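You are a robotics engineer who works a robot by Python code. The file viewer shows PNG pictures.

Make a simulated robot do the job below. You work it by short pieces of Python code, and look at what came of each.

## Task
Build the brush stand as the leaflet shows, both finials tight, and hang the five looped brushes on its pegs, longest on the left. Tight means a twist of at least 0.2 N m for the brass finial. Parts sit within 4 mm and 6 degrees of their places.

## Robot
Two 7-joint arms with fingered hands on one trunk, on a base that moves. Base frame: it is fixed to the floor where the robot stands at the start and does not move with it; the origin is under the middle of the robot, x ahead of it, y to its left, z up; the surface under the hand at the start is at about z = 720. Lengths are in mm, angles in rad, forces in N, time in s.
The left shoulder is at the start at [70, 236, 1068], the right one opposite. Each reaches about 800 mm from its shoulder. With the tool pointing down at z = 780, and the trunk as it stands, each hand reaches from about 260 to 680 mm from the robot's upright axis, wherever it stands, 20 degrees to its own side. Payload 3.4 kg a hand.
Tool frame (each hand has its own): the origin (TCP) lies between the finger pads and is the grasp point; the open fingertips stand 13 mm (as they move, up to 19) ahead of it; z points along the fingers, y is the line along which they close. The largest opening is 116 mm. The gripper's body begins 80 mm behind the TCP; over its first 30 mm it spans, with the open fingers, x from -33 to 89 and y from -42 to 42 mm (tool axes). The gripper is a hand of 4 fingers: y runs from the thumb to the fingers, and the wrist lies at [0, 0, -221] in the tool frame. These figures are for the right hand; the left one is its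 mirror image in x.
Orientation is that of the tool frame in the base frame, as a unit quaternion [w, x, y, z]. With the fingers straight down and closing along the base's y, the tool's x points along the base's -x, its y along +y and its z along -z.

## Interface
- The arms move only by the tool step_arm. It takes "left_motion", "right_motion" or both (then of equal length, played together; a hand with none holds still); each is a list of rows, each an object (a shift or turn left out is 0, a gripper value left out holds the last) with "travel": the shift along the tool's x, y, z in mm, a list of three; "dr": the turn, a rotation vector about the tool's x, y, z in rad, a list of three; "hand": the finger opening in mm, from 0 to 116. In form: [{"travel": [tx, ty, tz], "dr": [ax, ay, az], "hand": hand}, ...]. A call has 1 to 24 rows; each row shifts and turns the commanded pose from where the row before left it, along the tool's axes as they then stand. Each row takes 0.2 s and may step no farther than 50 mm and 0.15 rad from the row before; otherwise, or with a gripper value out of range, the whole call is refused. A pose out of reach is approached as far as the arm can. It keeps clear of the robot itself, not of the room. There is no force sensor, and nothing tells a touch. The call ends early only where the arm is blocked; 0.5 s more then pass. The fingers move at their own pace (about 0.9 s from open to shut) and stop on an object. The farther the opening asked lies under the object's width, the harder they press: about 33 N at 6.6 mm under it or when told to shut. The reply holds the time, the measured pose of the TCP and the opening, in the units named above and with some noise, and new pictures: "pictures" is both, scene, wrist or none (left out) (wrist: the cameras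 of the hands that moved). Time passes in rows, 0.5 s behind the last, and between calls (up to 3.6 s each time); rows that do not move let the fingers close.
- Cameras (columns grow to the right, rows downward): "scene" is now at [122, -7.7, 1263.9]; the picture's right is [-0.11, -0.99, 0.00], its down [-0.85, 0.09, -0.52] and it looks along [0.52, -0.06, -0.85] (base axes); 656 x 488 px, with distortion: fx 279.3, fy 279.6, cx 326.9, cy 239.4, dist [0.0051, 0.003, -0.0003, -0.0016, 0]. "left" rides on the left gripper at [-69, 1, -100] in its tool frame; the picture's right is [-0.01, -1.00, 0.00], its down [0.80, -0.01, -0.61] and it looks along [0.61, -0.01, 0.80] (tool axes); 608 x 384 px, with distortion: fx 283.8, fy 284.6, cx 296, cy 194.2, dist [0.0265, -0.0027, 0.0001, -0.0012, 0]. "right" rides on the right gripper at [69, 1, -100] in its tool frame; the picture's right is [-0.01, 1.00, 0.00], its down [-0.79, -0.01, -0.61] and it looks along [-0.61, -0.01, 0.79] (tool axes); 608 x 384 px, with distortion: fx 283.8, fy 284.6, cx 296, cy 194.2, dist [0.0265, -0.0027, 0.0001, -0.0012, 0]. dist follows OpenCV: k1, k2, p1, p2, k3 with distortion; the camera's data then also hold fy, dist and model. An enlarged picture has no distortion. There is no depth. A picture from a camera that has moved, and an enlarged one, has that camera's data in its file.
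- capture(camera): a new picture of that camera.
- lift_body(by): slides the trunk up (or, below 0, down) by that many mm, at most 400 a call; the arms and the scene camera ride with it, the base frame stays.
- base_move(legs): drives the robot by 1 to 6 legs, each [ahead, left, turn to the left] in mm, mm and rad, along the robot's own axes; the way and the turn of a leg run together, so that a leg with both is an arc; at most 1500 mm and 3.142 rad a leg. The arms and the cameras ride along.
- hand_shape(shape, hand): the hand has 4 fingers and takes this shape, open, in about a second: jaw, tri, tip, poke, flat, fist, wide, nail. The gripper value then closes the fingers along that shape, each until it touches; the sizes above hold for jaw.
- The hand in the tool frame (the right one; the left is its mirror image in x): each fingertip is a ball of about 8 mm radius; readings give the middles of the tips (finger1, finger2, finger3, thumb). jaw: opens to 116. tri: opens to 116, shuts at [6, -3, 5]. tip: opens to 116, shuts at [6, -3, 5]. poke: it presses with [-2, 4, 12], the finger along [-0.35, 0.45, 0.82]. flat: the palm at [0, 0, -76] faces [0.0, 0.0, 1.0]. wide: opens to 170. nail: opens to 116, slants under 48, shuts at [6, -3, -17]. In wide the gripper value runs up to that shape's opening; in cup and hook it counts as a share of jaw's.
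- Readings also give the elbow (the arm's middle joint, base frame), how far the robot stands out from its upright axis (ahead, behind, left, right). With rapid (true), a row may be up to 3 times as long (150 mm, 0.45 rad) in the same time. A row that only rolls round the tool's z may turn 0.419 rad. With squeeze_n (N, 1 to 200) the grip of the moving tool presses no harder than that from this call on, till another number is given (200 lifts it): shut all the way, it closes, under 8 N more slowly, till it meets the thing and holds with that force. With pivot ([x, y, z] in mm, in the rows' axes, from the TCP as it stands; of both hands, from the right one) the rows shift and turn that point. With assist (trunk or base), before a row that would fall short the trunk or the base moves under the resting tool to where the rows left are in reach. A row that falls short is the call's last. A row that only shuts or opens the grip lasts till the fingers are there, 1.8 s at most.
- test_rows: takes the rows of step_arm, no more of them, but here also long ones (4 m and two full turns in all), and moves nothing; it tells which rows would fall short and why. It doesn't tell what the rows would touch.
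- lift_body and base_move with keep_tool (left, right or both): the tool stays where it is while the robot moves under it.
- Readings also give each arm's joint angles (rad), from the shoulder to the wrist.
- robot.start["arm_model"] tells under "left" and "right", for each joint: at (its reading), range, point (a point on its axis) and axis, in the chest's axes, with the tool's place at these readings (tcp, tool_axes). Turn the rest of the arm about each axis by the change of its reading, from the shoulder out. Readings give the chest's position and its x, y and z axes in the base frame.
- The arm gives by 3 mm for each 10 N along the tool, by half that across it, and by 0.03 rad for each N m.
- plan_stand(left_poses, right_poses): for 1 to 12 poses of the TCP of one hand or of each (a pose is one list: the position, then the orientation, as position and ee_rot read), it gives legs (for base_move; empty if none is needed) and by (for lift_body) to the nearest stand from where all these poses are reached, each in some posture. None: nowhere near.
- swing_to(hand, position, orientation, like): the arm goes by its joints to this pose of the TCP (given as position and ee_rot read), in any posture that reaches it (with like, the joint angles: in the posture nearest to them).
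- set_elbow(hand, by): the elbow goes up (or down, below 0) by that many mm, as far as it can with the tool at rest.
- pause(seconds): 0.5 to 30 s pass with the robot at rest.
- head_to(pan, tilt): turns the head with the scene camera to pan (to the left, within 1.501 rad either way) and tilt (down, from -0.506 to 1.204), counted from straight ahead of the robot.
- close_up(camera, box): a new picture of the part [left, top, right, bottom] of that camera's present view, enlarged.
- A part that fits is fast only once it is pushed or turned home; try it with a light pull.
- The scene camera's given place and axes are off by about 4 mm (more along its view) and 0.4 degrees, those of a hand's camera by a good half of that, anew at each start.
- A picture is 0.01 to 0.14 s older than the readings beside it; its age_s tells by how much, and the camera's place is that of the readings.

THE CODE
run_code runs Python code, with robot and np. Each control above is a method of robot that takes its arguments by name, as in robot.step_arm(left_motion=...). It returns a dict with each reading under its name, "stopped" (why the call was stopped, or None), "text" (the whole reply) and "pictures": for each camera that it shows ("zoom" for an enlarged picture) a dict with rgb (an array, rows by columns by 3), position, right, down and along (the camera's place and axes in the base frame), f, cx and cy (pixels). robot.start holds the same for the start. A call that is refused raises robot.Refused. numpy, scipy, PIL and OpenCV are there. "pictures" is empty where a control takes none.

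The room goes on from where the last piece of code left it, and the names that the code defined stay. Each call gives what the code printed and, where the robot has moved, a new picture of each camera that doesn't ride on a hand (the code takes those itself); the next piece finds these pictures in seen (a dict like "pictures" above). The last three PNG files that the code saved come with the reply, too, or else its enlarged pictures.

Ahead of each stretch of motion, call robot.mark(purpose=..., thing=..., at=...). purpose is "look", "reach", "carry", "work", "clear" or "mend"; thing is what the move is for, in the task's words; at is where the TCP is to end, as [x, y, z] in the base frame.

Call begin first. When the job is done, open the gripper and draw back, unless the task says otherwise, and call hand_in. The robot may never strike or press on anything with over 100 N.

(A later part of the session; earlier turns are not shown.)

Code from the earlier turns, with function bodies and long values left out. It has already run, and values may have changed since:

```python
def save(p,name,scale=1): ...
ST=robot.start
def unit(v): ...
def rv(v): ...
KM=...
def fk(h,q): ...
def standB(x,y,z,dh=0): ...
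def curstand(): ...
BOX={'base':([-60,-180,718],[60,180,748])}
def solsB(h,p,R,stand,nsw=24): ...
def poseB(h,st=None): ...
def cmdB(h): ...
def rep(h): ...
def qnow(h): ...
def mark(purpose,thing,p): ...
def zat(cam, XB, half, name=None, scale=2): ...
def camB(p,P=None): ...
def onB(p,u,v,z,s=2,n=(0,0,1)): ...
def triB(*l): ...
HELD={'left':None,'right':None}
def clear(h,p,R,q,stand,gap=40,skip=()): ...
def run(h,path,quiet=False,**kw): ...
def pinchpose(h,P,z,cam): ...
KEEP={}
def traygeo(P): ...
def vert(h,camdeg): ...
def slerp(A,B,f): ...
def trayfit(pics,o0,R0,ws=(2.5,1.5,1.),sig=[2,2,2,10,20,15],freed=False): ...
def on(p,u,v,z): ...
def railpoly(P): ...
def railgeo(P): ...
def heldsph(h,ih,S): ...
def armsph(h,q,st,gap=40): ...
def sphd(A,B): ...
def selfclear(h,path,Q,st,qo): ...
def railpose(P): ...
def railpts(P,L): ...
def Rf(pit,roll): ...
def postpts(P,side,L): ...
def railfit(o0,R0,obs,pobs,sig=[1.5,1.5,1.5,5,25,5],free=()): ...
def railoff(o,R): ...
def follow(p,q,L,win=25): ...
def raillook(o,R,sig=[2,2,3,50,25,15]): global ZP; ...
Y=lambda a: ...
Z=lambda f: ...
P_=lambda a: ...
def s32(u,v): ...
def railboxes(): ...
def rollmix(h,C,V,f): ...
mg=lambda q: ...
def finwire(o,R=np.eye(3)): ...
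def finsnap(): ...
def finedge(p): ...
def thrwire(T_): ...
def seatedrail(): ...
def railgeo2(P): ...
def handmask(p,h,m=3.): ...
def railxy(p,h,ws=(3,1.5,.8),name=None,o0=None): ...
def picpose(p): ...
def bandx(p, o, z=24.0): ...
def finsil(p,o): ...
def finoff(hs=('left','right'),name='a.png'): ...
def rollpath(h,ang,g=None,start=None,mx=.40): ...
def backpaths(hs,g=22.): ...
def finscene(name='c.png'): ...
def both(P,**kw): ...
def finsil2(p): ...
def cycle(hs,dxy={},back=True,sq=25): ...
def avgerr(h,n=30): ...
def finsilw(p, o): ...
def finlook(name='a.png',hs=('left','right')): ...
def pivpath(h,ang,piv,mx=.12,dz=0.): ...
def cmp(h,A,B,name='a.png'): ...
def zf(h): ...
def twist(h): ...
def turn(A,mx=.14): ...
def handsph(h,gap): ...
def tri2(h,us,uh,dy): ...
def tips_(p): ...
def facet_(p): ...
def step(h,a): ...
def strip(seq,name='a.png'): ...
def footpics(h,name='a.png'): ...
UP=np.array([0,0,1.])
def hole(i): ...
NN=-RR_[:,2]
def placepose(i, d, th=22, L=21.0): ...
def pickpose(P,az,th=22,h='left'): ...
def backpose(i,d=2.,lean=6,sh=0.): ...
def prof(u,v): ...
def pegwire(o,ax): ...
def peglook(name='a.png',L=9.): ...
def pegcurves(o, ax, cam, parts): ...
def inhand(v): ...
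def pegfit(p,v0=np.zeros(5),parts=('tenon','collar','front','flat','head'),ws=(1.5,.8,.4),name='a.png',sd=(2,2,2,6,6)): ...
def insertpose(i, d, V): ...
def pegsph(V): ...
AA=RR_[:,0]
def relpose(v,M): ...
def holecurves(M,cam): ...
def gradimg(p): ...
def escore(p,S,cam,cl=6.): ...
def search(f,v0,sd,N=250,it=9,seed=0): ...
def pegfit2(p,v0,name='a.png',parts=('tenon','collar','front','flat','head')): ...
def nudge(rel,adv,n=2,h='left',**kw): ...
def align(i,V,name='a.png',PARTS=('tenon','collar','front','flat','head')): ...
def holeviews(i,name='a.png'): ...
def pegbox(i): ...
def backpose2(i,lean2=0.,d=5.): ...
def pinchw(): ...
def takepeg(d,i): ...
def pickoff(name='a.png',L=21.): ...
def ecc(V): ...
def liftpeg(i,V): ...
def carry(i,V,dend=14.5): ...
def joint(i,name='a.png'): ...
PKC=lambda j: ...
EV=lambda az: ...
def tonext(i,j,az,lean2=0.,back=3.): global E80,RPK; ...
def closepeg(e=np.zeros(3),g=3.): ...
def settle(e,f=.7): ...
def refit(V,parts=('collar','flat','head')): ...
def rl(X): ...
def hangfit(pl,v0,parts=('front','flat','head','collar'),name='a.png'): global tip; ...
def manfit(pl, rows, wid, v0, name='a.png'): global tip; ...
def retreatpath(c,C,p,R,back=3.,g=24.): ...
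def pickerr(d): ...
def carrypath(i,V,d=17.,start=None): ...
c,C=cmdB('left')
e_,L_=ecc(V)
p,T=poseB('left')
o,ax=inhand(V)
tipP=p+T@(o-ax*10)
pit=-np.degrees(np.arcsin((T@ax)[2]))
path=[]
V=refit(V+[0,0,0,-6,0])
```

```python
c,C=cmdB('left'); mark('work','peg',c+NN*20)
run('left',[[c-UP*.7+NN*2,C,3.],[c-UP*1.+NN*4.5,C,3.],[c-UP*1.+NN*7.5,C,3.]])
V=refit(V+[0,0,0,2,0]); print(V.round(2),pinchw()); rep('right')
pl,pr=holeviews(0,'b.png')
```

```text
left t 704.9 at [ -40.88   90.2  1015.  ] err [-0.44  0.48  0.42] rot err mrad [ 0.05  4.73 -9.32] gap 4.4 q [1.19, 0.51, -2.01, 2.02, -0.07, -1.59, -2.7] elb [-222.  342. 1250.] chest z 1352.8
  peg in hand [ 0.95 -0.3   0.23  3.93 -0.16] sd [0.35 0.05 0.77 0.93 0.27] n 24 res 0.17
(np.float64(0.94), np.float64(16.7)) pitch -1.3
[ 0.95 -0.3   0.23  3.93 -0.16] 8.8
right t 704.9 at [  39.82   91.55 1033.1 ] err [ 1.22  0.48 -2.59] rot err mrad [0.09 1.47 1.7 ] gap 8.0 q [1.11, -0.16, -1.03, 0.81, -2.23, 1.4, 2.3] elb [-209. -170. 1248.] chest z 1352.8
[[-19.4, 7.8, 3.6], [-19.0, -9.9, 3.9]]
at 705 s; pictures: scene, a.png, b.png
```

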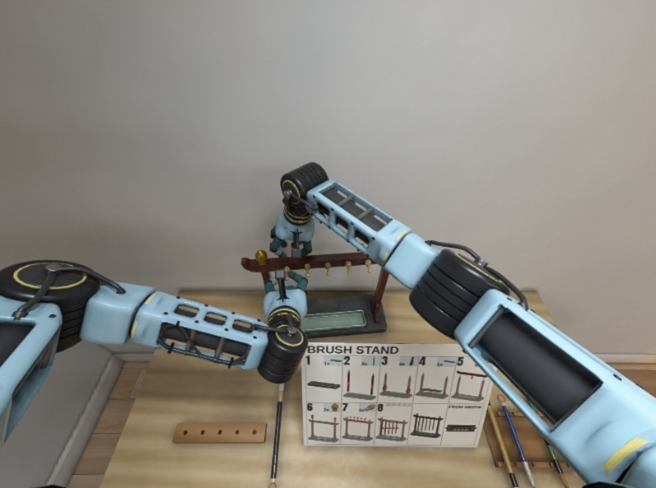

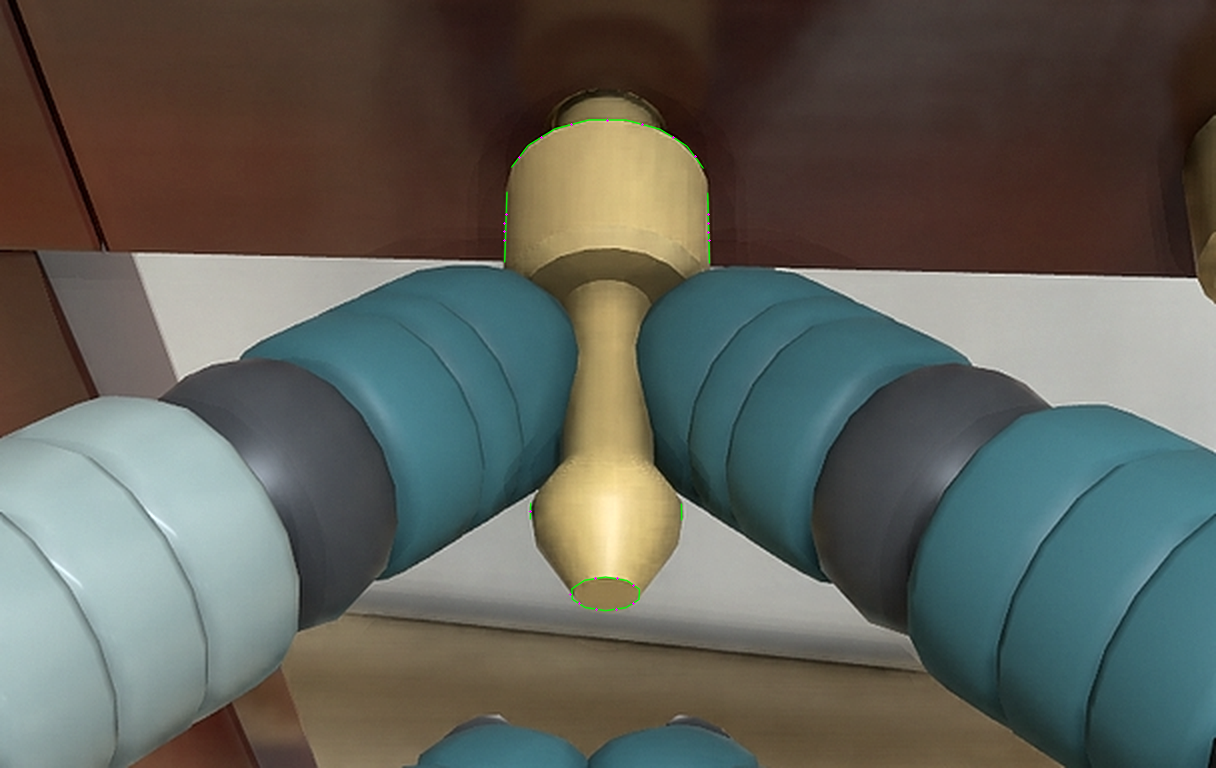

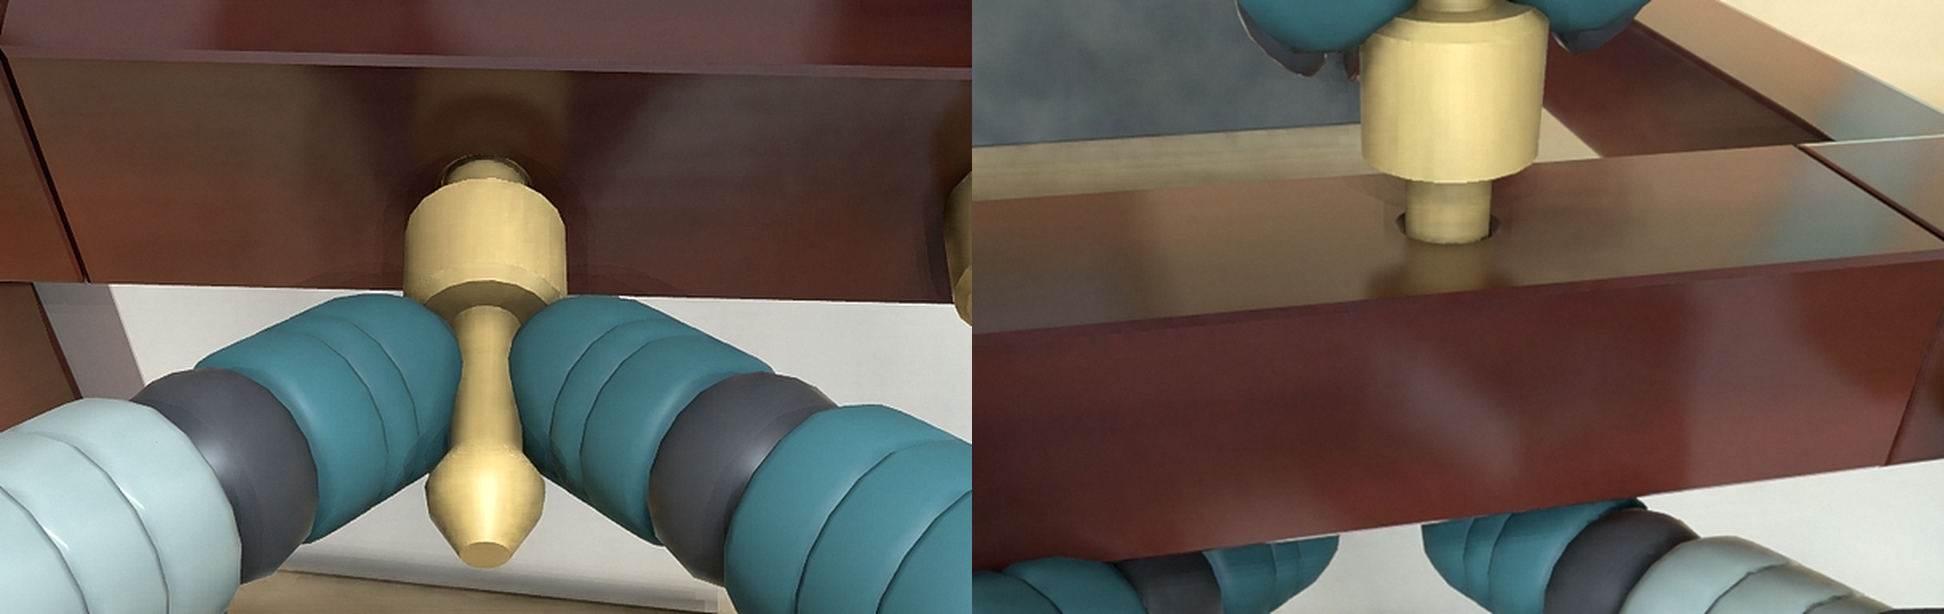

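```python
c,C=cmdB('left')
run('left',[[c+UP*.4*min(1,k/6)+AA*.6*min(1,k/6)+NN*k,C,3.] for k in (3,6.5,10,13,15)])
V=refit(V); print(V.round(2),pinchw()); rep('right')
pl,pr=holeviews(0,'b.png')
```

```text
left t 706.2 at [ -31.59   90.34 1014.3 ] err [-6.14 -0.21 -0.68] rot err mrad [ -0.65   4.73 -12.04] gap 4.4 q [1.2, 0.51, -2.0, 1.99, -0.06, -1.56, -2.71] elb [-226.  345. 1248.] chest z 1352.8
  peg in hand [ 1.61  0.28 -1.24  3.06  0.83] sd [0.34 0.05 0.72 0.89 0.25] n 24 res 0.26
(np.float64(0.8), np.float64(15.1)) pitch -0.4
[ 1.61  0.28 -1.24  3.06  0.83] 8.6
right t 706.2 at [  41.4    90.55 1034.5 ] err [ 2.81 -0.53 -1.19] rot err mrad [-2.23  2.82  7.76] gap 8.2 q [1.11, -0.17, -1.03, 0.79, -2.22, 1.4, 2.28] elb [-210. -167. 1248.] chest z 1352.8
[[-19.4, 7.8, 3.6], [-18.4, -9.4, 3.6]]
at 706 s; pictures: scene, a.png, b.png
```

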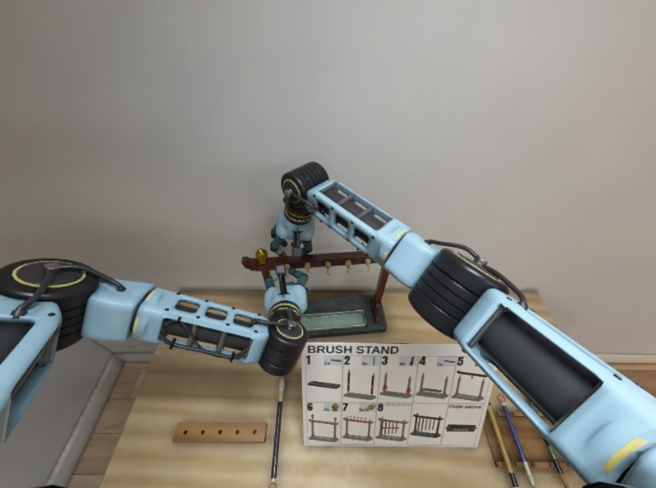

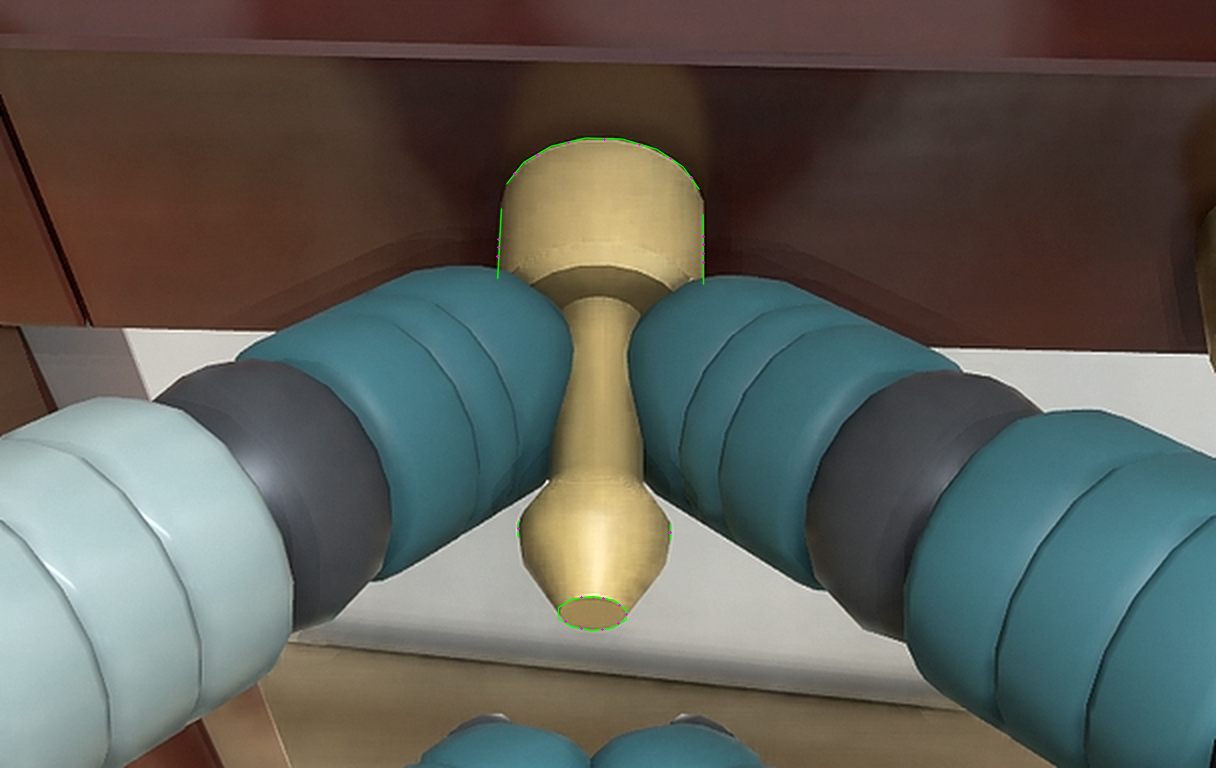

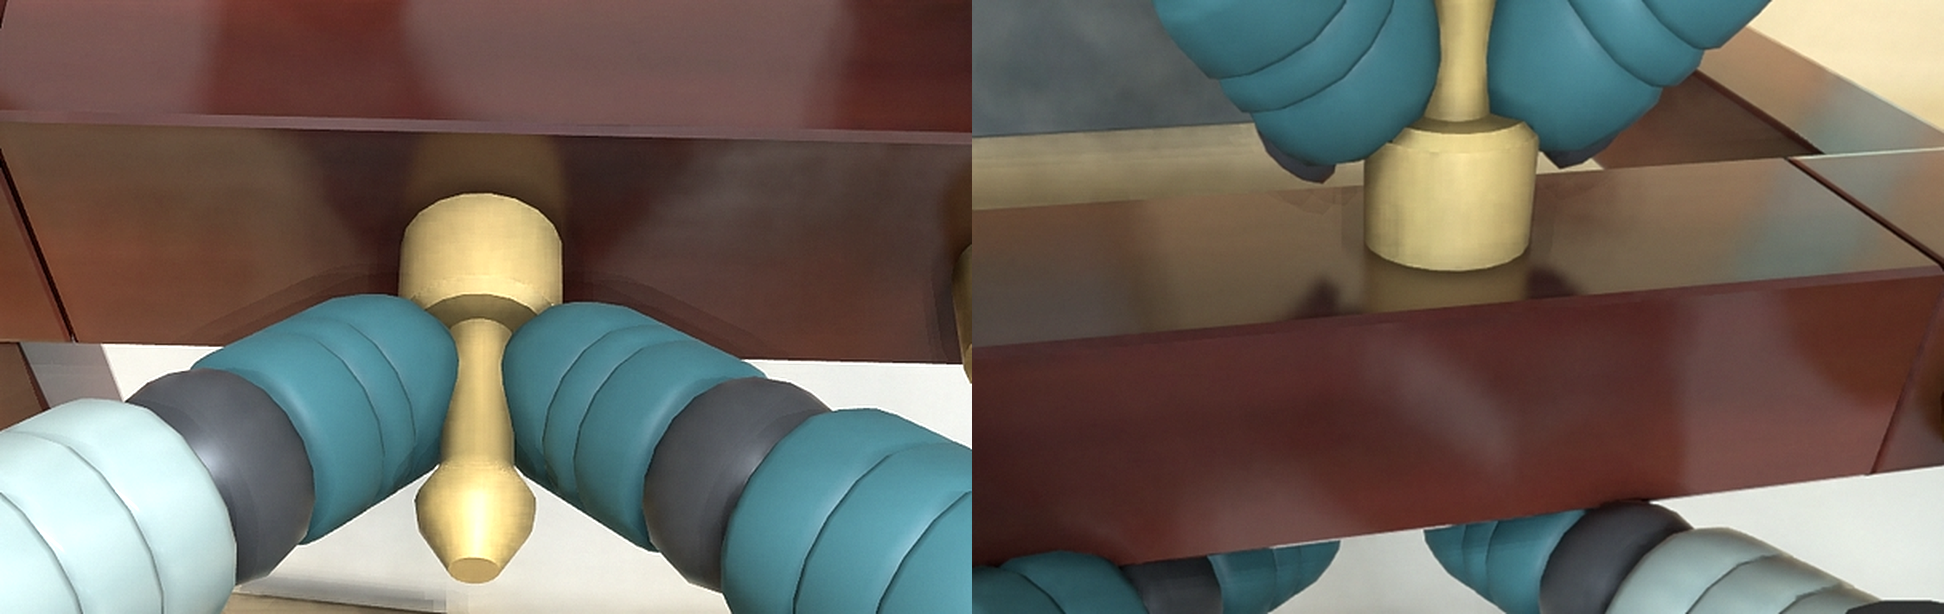

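```python
c,C=cmdB('left'); run('left',[[c+NN*k,C,3.] for k in (1.5,1.5,-5,-12,-16.5)]); rep('right')
pl,pr=holeviews(0,'b.png')
```

```text
left t 707.8 at [ -39.58   87.71 1014.6 ] err [ 2.3  -1.26 -0.38] rot err mrad [-0.96  7.47 -7.69] gap 2.7 q [1.19, 0.51, -2.01, 2.01, -0.06, -1.59, -2.7] elb [-225.  341. 1248.] chest z 1352.8
right t 707.8 at [  38.36   91.23 1032.8 ] err [-0.23  0.16 -2.89] rot err mrad [-1.95  3.84 -0.34] gap 7.6 q [1.1, -0.16, -1.04, 0.82, -2.23, 1.4, 2.31] elb [-208. -173. 1246.] chest z 1352.8
[[-19.4, 7.8, 3.6], [-18.5, -9.1, 4.1]]
at 708 s; pictures: scene, b.png
```

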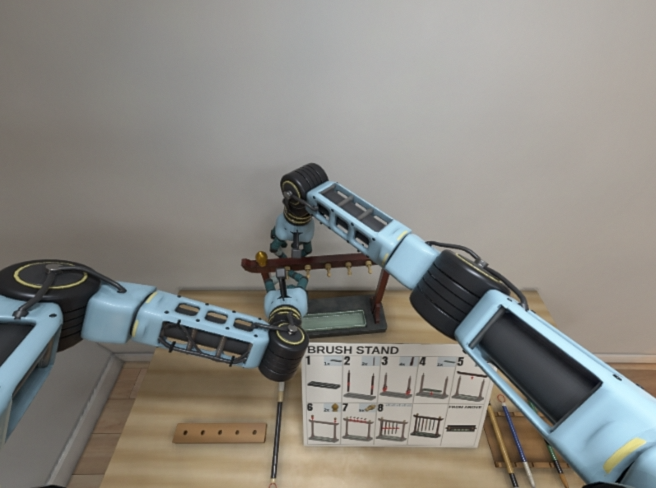

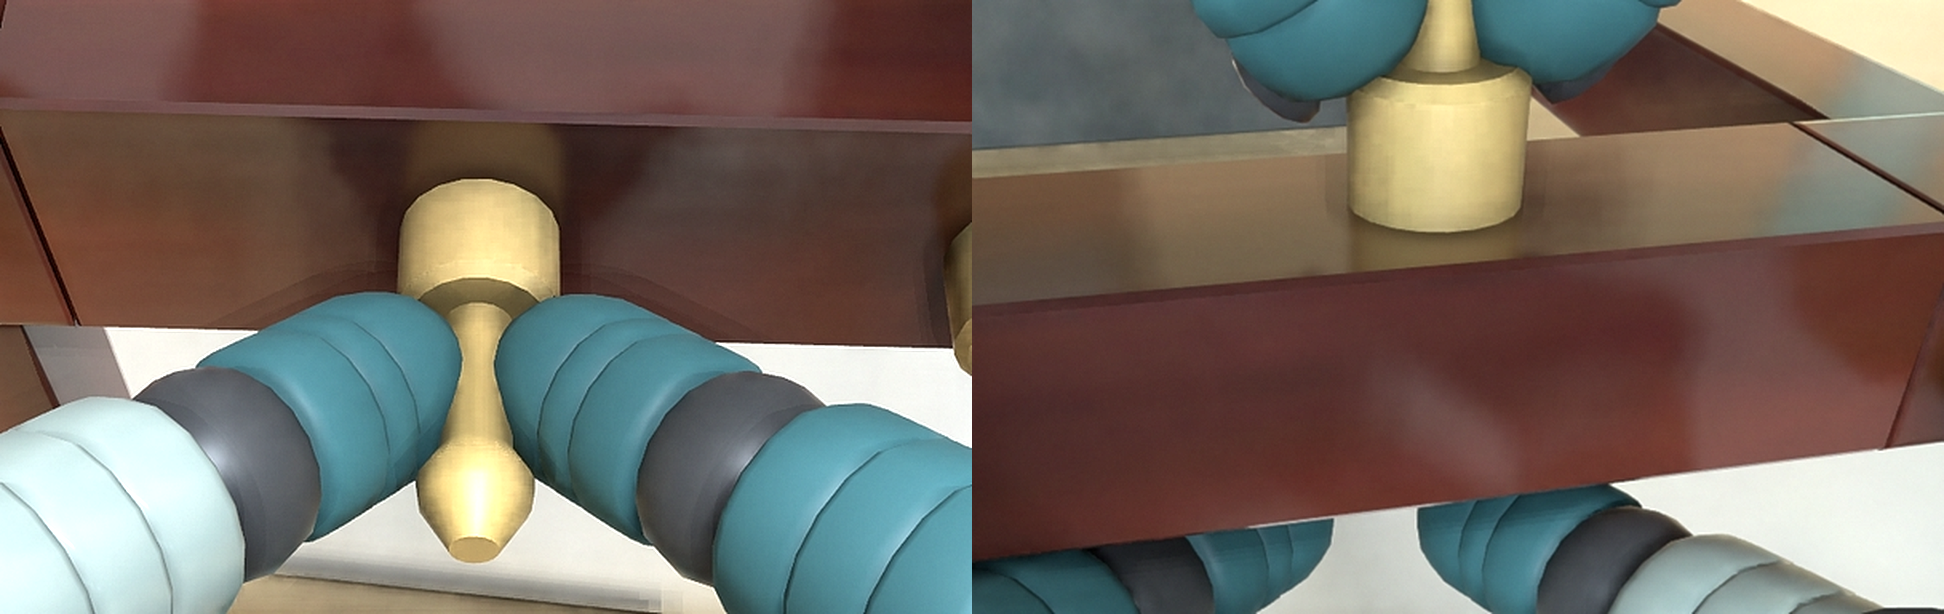

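```python
print({k:(v['cam'],v.get('t')) if isinstance(v,dict) and 'cam' in v else type(v) for k,v in KEEP.items()})
p=zat('scene',np.array([-275,121,725.]),190,'a.png')
```

```text
{'railR': ('scene', 215.7), 'railL': ('scene', 215.7), 'rail': ('scene', 215.7), 'finR': ('scene', 215.7), 'finL': ('scene', 215.7), 'brushes': ('scene', 215.7), 'loops': ('scene', 215.7), 'black': ('scene', 215.7), 'railLcam': ('left', 218.0)}
at 708 s; pictures: a.png
```

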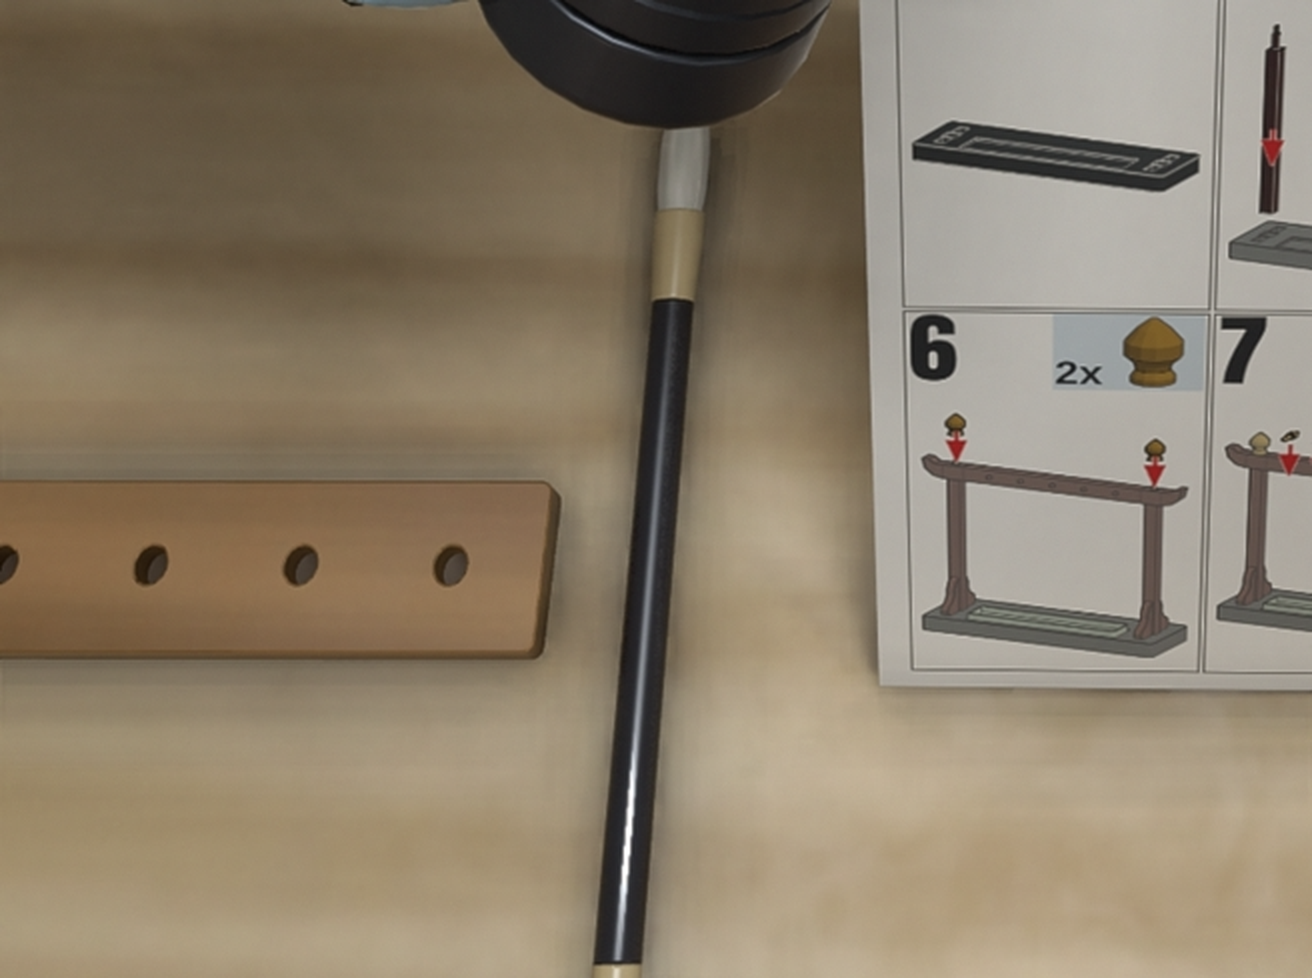

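```python
save(KEEP['brushes'],'a.png',2); save(KEEP['loops'],'b.png',2); save(KEEP['black'],'c.png',2)
for k in ('brushes','loops','black'): print(k,camB(KEEP[k])[0].round(0),KEEP[k]['f'])
```

```text
brushes [-602. -294. 1313.] 1005.9
loops [-602. -294. 1313.] 1743.1
black [-602. -294. 1313.] 1757.4
at 708 s; pictures: a.png, b.png, c.png
```

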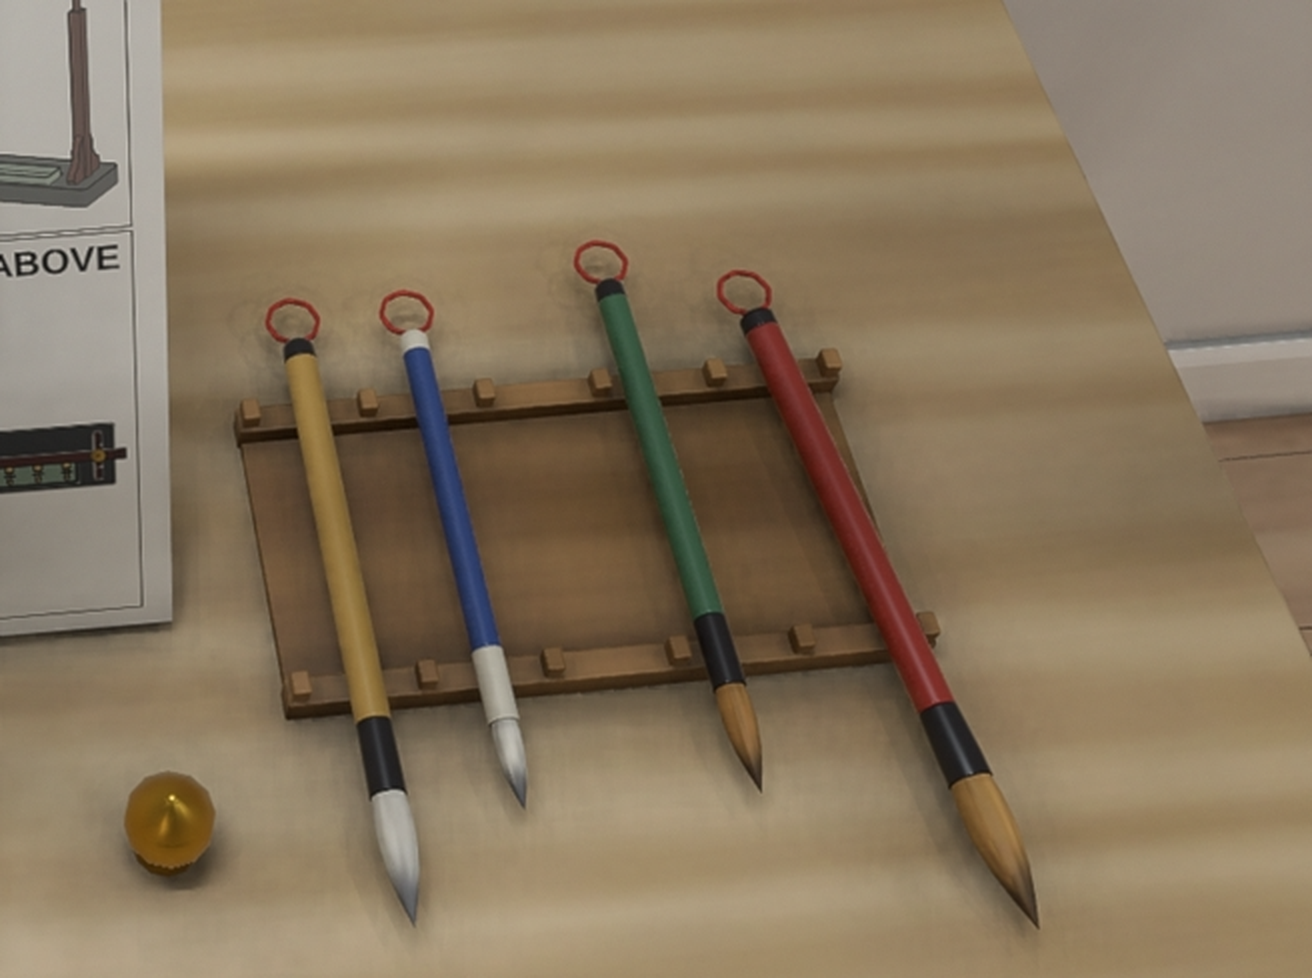

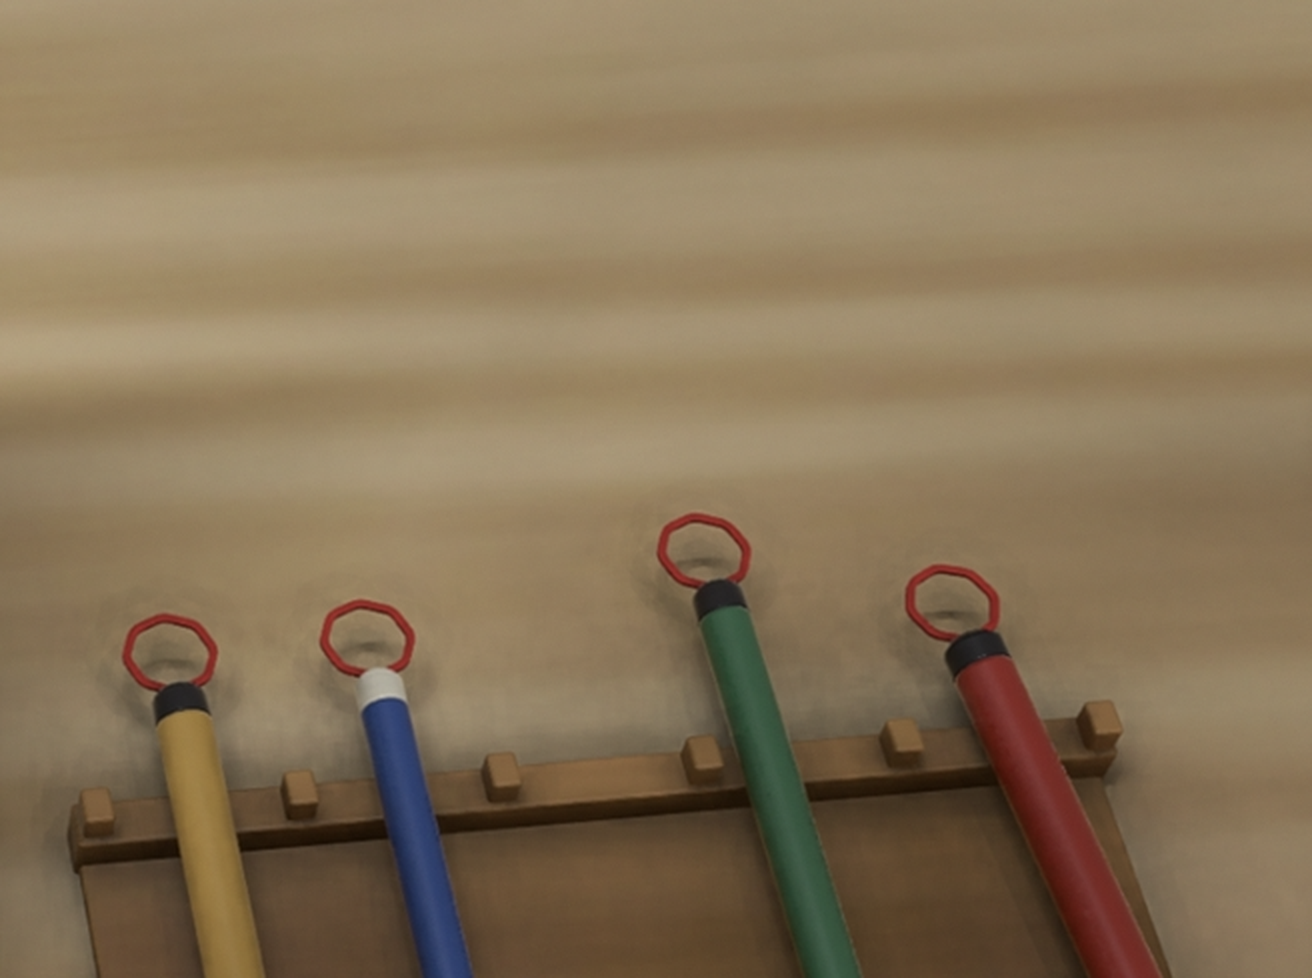

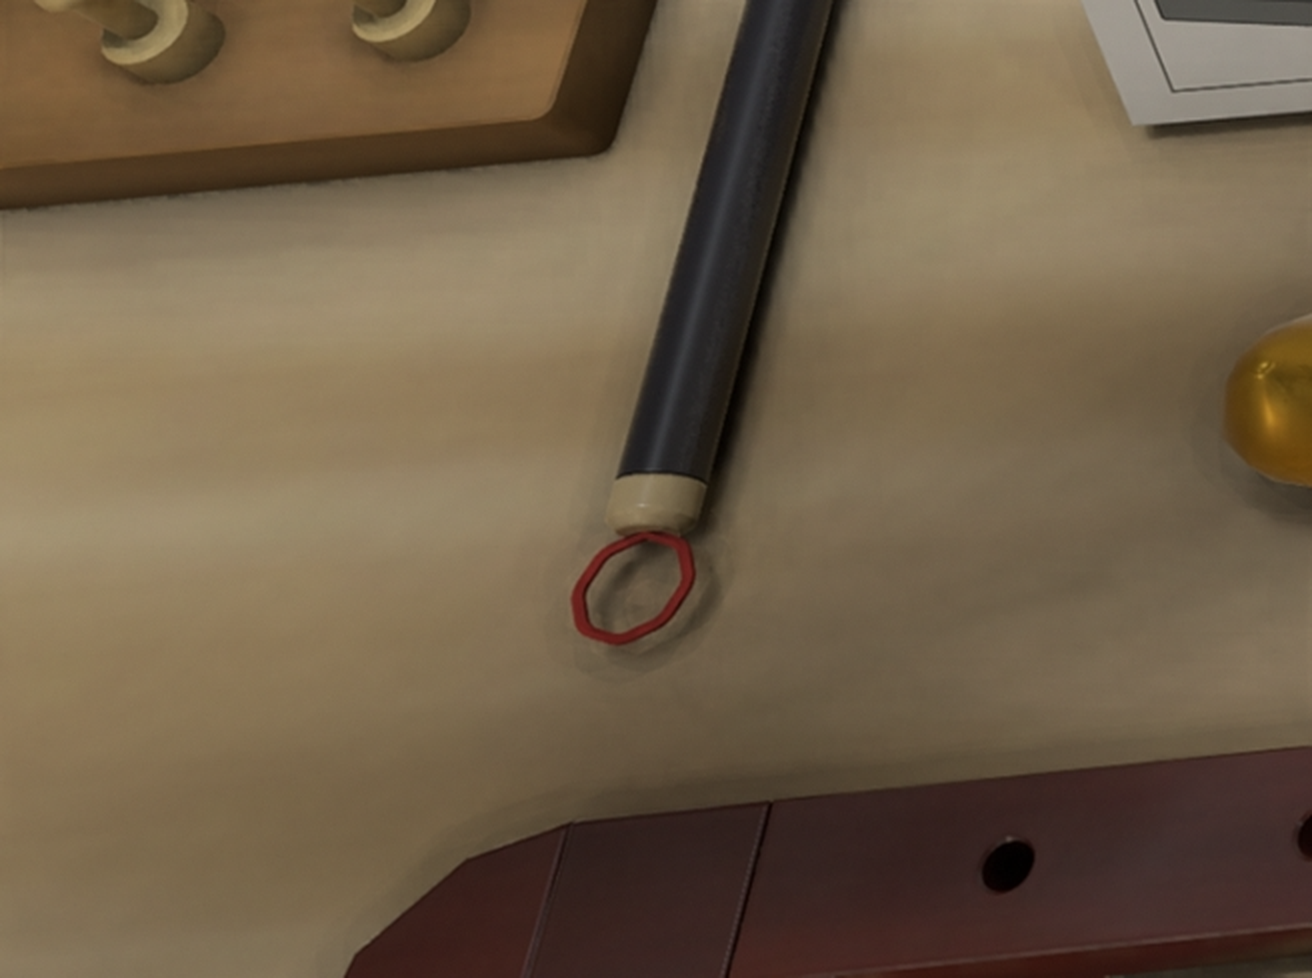

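```python
pb=KEEP['brushes']
BP={'yellow':((292,321),(414,924)),'blue':((407,312),(525,809)),'green':((601,262),(761,793)),'red':((744,292),(1038,929))}
for k,(a,b) in BP.items():
    A=onB(pb,*a,737); B_=onB(pb,*b,737); print(k,A.round(1),B_.round(1),'len',np.linalg.norm(A-B_).round(1),'az',np.degrees(np.arctan2(*(A-B_)[1::-1])).round(1))
print('posts',[onB(pb,*u,738).round(0)[:2].tolist() for u in ((251,408),(367,398),(484,388),(600,378),(714,368),(829,358))])
print('black',onB(KEEP['black'],633,588,725),onB(KEEP['black'],660,474,731))
p1=zat('scene',np.array([-280,-520,735.]),190,'a.png'); p2=zat('scene',np.array([-380,121,725.]),70,'b.png')
print(curstand()[0],ST['chest_position'] if 'chest_position' in ST else [k for k in ST if 'chest' in k or 'stand' in k])
print({k:(np.round(v[0]).tolist(),np.round(v[1]).tolist()) for k,v in BOX.items()})
```

```text
yellow [-221.8 -421.8  737. ] [-434.6 -421.2  737. ] len 212.8 az -0.2
blue [-222.2 -462.1  737. ] [-403.6 -461.4  737. ] len 181.4 az -0.2
green [-208.3 -534.4  737. ] [-406.1 -533.2  737. ] len 197.8 az -0.3
red [-226.2 -580.8  737. ] [-455.  -601.2  737. ] len 229.8 az 5.1
posts [[-256.0, -402.0], [-256.0, -441.0], [-256.0, -482.0], [-256.0, -522.0], [-256.0, -561.0], [-257.0, -601.0]]
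black [-396.44  119.58  725.  ] [-379.34  116.19  731.  ]
[-518.18   -1.96 1352.8 ] ['stands out', 'chest position', 'chest axes']
{'base': ([-70.0, -188.0, 718.0], [83.0, 182.0, 749.0]), 'postL': ([-18.0, 136.0, 749.0], [2.0, 156.0, 1054.0]), 'postR': ([11.0, -162.0, 749.0], [31.0, -143.0, 1054.0]), 'brLF': ([-53.0, 136.0, 749.0], [-16.0, 151.0, 774.0]), 'brLFt': ([-34.0, 138.0, 774.0], [-16.0, 151.0, 817.0]), 'brRR': ([29.0, -158.0, 749.0], [66.0, -142.0, 774.0]), 'brRRt': ([29.0, -158.0, 774.0], [47.0, -144.0, 817.0]), 'brRF': ([-25.0, -163.0, 749.0], [12.0, -147.0, 774.0]), 'brRFt': ([-6.0, -161.0, 774.0], [12.0, -147.0, 817.0]), 'brLR': ([1.0, 141.0, 749.0], [38.0, 156.0, 774.0]), 'brLRt': ([1.0, 141.0, 774.0], [19.0, 155.0, 817.0]), 'tray': ([-55.0, -122.0, 746.0], [16.0, 116.0, 763.0]), 'rail0': ([14.0, -200.0, 1014.0], [35.0, -179.0, 1050.0]), 'rail1': ([5.0, -181.0, 1014.0], [33.0, -92.0, 1042.0]), 'rail2': ([-3.0, -94.0, 1014.0], [25.0, -2.0, 1042.0]), 'rail3': ([-12.0, -4.0, 1014.0], [16.0, 87.0, 1042.0]), 'rail4': ([-20.0, 85.0, 1014.0], [8.0, 175.0, 1042.0]), 'rail5': ([-22.0, 173.0, 1014.0], [-1.0, 194.0, 1050.0]), 'finL': ([-20.0, 134.0, 1042.0], [4.0, 158.0, 1082.0]), 'finR': ([9.0, -165.0, 1042.0], [33.0, -141.0, 1082.0]), 'peg4': ([-25.0, -110.0, 1021.0], [7.0, -93.0, 1035.0]), 'peg3': ([-30.0, -61.0, 1022.0], [2.0, -44.0, 1036.0]), 'peg2': ([-35.0, -13.0, 1022.0], [-3.0, 4.0, 1036.0]), 'peg1': ([-39.0, 35.0, 1022.0], [-7.0, 52.0, 1036.0])}
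at 708 s; pictures: a.png, b.png
```

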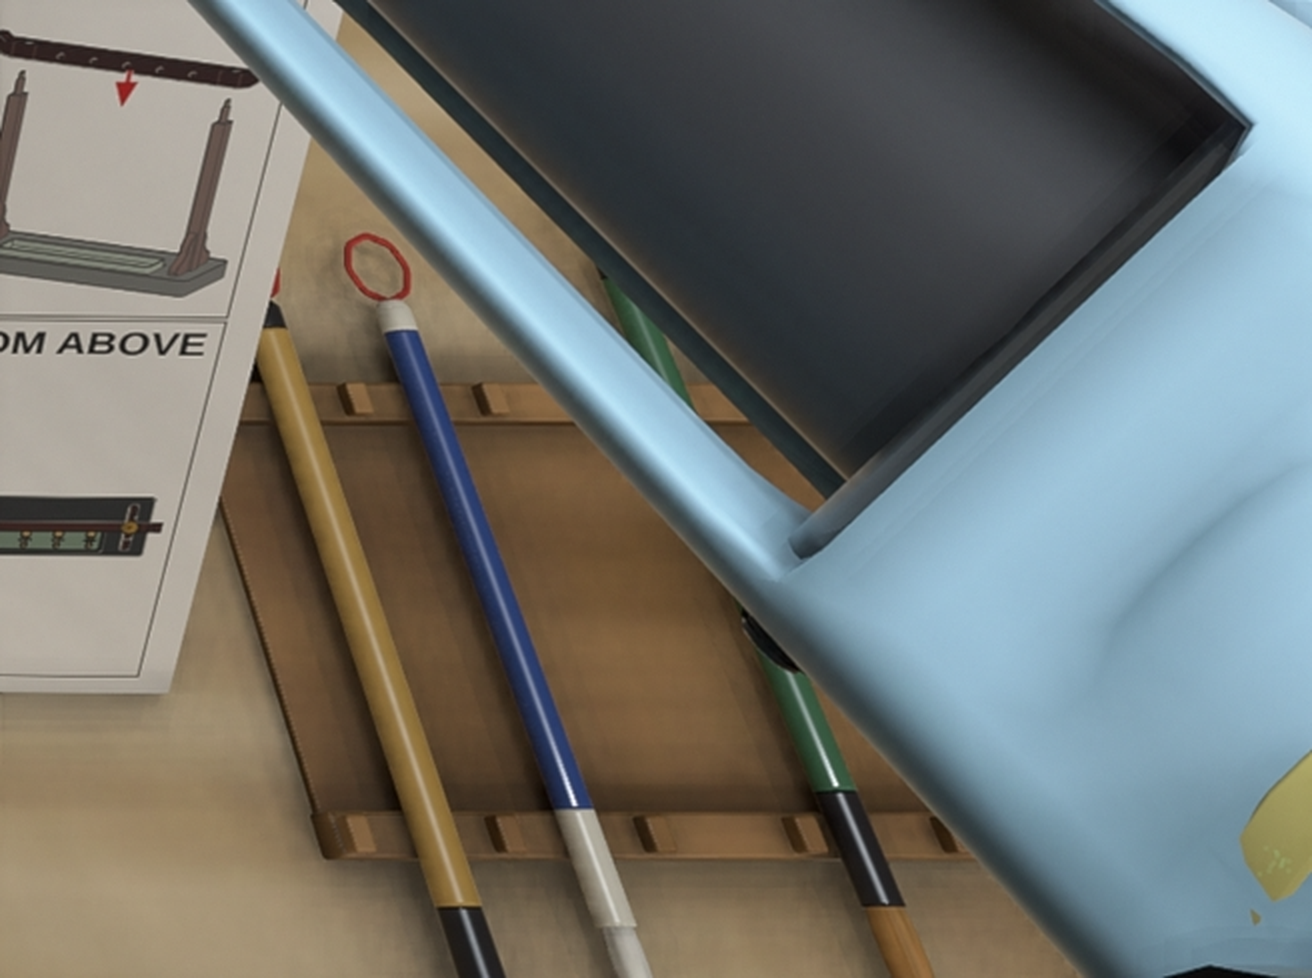

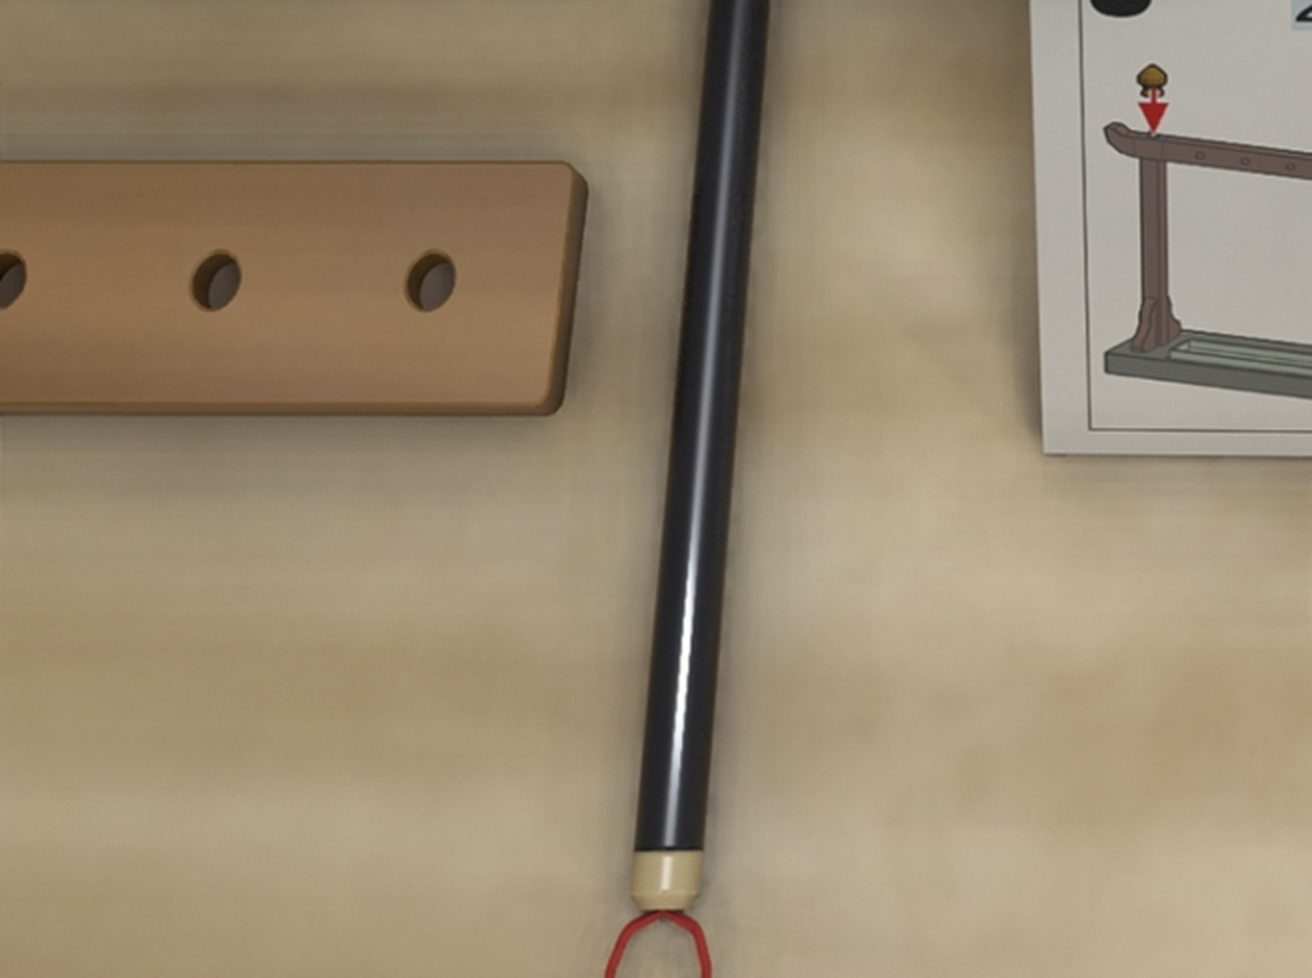

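```python
print('blue loop',triB((p1,377,267),(pb,407,312)))
print('black loop',triB((p2,659,967),(KEEP['black'],633,588)), 'cap end',triB((p2,664,910),(KEEP['black'],652,533)))
def wid(p,a,b,z): return np.linalg.norm(onB(p,*a,z)-onB(p,*b,z)).round(1)
print('black handle',wid(p2,(636,850),(704,850),725),'loop',wid(p2,(605,972),(713,972),725))
pl_=KEEP['loops']; print('loops',wid(pl_,(123,653),(218,653),737),wid(pl_,(657,551),(752,551),737),'handles',[wid(pl_,a,b,737) for a,b in (((157,730),(213,725)),((364,720),(410,712)),((700,625),(750,615)),((956,690),(1016,668)))])
BR={'black':dict(o=np.array([-397,119.5,725.]),a=unit(np.array([246,3,1.])),L=246,r=6.1),
    'red':dict(o=np.array([-226.2,-580.8,737.]),a=unit(np.array([-228.8,-20.4,0])),L=230,r=6.),
    'yellow':dict(o=np.array([-221.8,-421.8,737.]),a=unit(np.array([-212.8,.6,0])),L=213,r=5.3),
    'green':dict(o=np.array([-208.3,-534.4,737.]),a=unit(np.array([-197.8,1.2,0])),L=198,r=5.),
    'blue':dict(o=np.array([-222.2,-462.1,737.]),a=unit(np.array([-181.4,.7,0])),L=181,r=4.5)}
for b in BR.values(): b['n']=unit(UP-b['a']*b['a'][2])
def brpose(h,o,a,n,th=35,roll=0,Lp=22.):
    t=np.radians(th); n=rv(a*np.radians(roll))@n; return pinchpose(h,o+a*Lp,-n*np.cos(t)+a*np.sin(t),-a*np.cos(t)-n*np.sin(t))
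def hangpose(h,i,d=16.,th=35,roll=0,Lp=22.): return brpose(h,hole(i)-NN*d,-UP,-NN,th,roll,Lp)
pegbox(0); HELD['left']=HELD['right']=None
def margin(h,q): return float(np.minimum(q-KM[h]['rng'][:,0],KM[h]['rng'][:,1]-q).min())
def ev(h,p,R,st,gap=20):
    bst=(-9,None)
    for q in solsB(h,p,R,st,24):
        c=clear(h,p,R,q,st,gap,('table','rail0','rail1','rail2','rail3','rail4','peg0','peg1','peg2','peg3','peg4')); s=min(margin(h,q),min(v[0] for v in c.values())/40,.5)
        if s>bst[0]: bst=(round(s,2),q)
    return bst
for x in (-560,-620,-680):
  for y in (-60,-160,-260):
    for z in (1120,1220,1320):
        st=standB(x,y,z); b=BR['black']; r=[ev('left',*brpose('left',b['o'],b['a'],b['n']),st)[0],ev('left',*hangpose('left',0),st)[0]]
        for i,k in enumerate(('red','yellow','green','blue')):
            b=BR[k]; r+=[ev('right',*brpose('right',b['o'],b['a'],b['n']),st)[0],ev('right',*hangpose('right',i+1),st)[0]]
        print(x,y,z,r)
```

```text
blue loop (array([-222.36, -461.89,  736.85]), [0.31, 0.31])
black loop (array([-395.88,  119.63,  724.52]), [0.49, 0.49]) cap end (array([-387.48,  119.2 ,  724.94]), [0.28, 0.28])
black handle 12.4 loop 19.4
loops 19.0 19.3 handles [np.float64(11.2), np.float64(9.4), np.float64(10.7), np.float64(13.9)]
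-560 -60 1120 [-9, 0.21, 0.42, 0.42, 0.23, 0.5, 0.37, 0.5, 0.37, 0.41]
-560 -60 1220 [0.28, 0.28, 0.5, 0.32, 0.23, 0.44, 0.5, 0.5, 0.5, 0.47]
-560 -60 1320 [0.5, 0.47, -9, 0.28, 0.23, 0.43, -9, 0.5, 0.5, 0.5]
-560 -160 1120 [-9, 0.13, 0.37, 0.07, 0.23, 0.25, 0.39, 0.42, 0.41, 0.5]
-560 -160 1220 [0.26, 0.2, 0.5, 0.05, 0.23, 0.2, 0.5, 0.32, 0.5, 0.42]
-560 -160 1320 [0.5, 0.4, 0.5, -9, 0.23, 0.16, 0.5, 0.26, 0.5, 0.4]
-560 -260 1120 [0.04, 0.2, 0.38, -9, 0.23, -9, 0.42, 0.04, 0.5, 0.24]
-560 -260 1220 [0.15, 0.27, 0.5, -9, 0.23, -9, 0.5, 0.03, 0.5, 0.18]
-560 -260 1320 [0.5, 0.46, 0.5, -9, 0.23, -9, 0.5, -9, 0.5, 0.12]
-620 -60 1120 [-9, 0.43, 0.46, 0.4, 0.23, 0.5, 0.42, 0.5, 0.38, 0.5]
-620 -60 1220 [0.3, 0.5, 0.32, 0.31, 0.23, 0.41, 0.43, 0.48, 0.5, 0.5]
-620 -60 1320 [0.5, 0.5, -9, 0.27, -9, 0.37, -9, 0.44, -9, 0.5]
-620 -160 1120 [-9, 0.38, 0.36, 0.01, 0.23, 0.22, 0.38, 0.38, 0.48, 0.5]
-620 -160 1220 [0.29, 0.44, 0.5, -9, 0.23, 0.18, 0.5, 0.31, 0.5, 0.42]
-620 -160 1320 [0.5, 0.5, -9, -9, 0.23, 0.09, -9, 0.23, 0.36, 0.38]
-620 -260 1120 [0.07, 0.44, 0.45, -9, 0.23, -9, 0.47, -9, 0.46, 0.19]
-620 -260 1220 [0.28, 0.5, 0.5, -9, 0.23, -9, 0.5, -9, 0.5, 0.15]
-620 -260 1320 [0.5, 0.5, 0.42, -9, 0.23, -9, -9, -9, 0.44, 0.06]
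-680 -60 1120 [0.02, 0.5, -9, 0.35, 0.23, 0.5, -9, 0.5, 0.38, 0.5]
-680 -60 1220 [0.37, 0.5, -9, 0.31, 0.0, 0.42, -9, 0.5, -9, 0.5]
-680 -60 1320 [0.5, 0.5, -9, 0.2, -9, 0.31, -9, 0.43, -9, 0.5]
-680 -160 1120 [0.01, 0.5, 0.38, -9, 0.23, 0.12, 0.36, 0.32, 0.35, 0.48]
-680 -160 1220 [0.36, 0.5, -9, -9, 0.23, 0.08, -9, 0.28, 0.47, 0.4]
-680 -160 1320 [0.5, 0.5, -9, -9, -9, -9, -9, 0.17, -9, 0.32]
-680 -260 1120 [0.15, 0.5, 0.33, -9, 0.23, -9, 0.36, -9, 0.4, 0.07]
-680 -260 1220 [0.48, 0.5, 0.48, -9, 0.23, -9, 0.42, -9, 0.5, 0.02]
-680 -260 1320 [0.5, 0.5, -9, -9, -9, -9, -9, -9, -9, -9]
at 708 s; pictures: none, as the robot has not moved
```

```python
print([ (k,robot.start[k]) for k in robot.start if any(s in k for s in ('chest','stand','robot','trunk'))])
print([ (k,ST[k]) for k in ST if any(s in k for s in ('chest','stand','robot','trunk'))])
for h in ('left','right'):
    _,_,J,_=fk(h,qnow(h)); print(h,np.round(J).tolist())
```

```text
[('trunk travel left (down, up)', [-575.0, 365.0]), ('robot x, y, heading', [1.1, 2.1, 0.006]), ('stands out', [545.0, 263.0, 476.0, 510.0]), ('chest position', [2.5, -1.3, 1067.4]), ('chest axes', [[1.0, 0.0, -0.0027], [0.0, 1.0, 0.0001], [0.0027, -0.0001, 1.0]])]
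[('trunk travel left (down, up)', [-859.0, 81.0]), ('robot x, y, heading', [185.1, -84.4, 0.123]), ('stands out', [597.0, 263.0, 416.0, 295.0]), ('chest position', [189.1, -82.4, 1352.8]), ('chest axes', [[0.9921, 0.1253, -0.0033], [-0.1253, 0.9921, -0.001], [0.0031, 0.0014, 1.0]])]
left [[67.0, 169.0, 0.0], [67.0, 236.0, 0.0], [134.0, 276.0, -26.0], [297.0, 346.0, -104.0], [310.0, 259.0, -154.0], [285.0, 69.0, -230.0], [333.0, 74.0, -256.0]]
right [[67.0, -169.0, 0.0], [67.0, -236.0, 0.0], [140.0, -223.0, -36.0], [311.0, -168.0, -106.0], [394.0, -110.0, -118.0], [534.0, 40.0, -103.0], [540.0, 53.0, -156.0]]
at 708 s; pictures: none, as the robot has not moved
```

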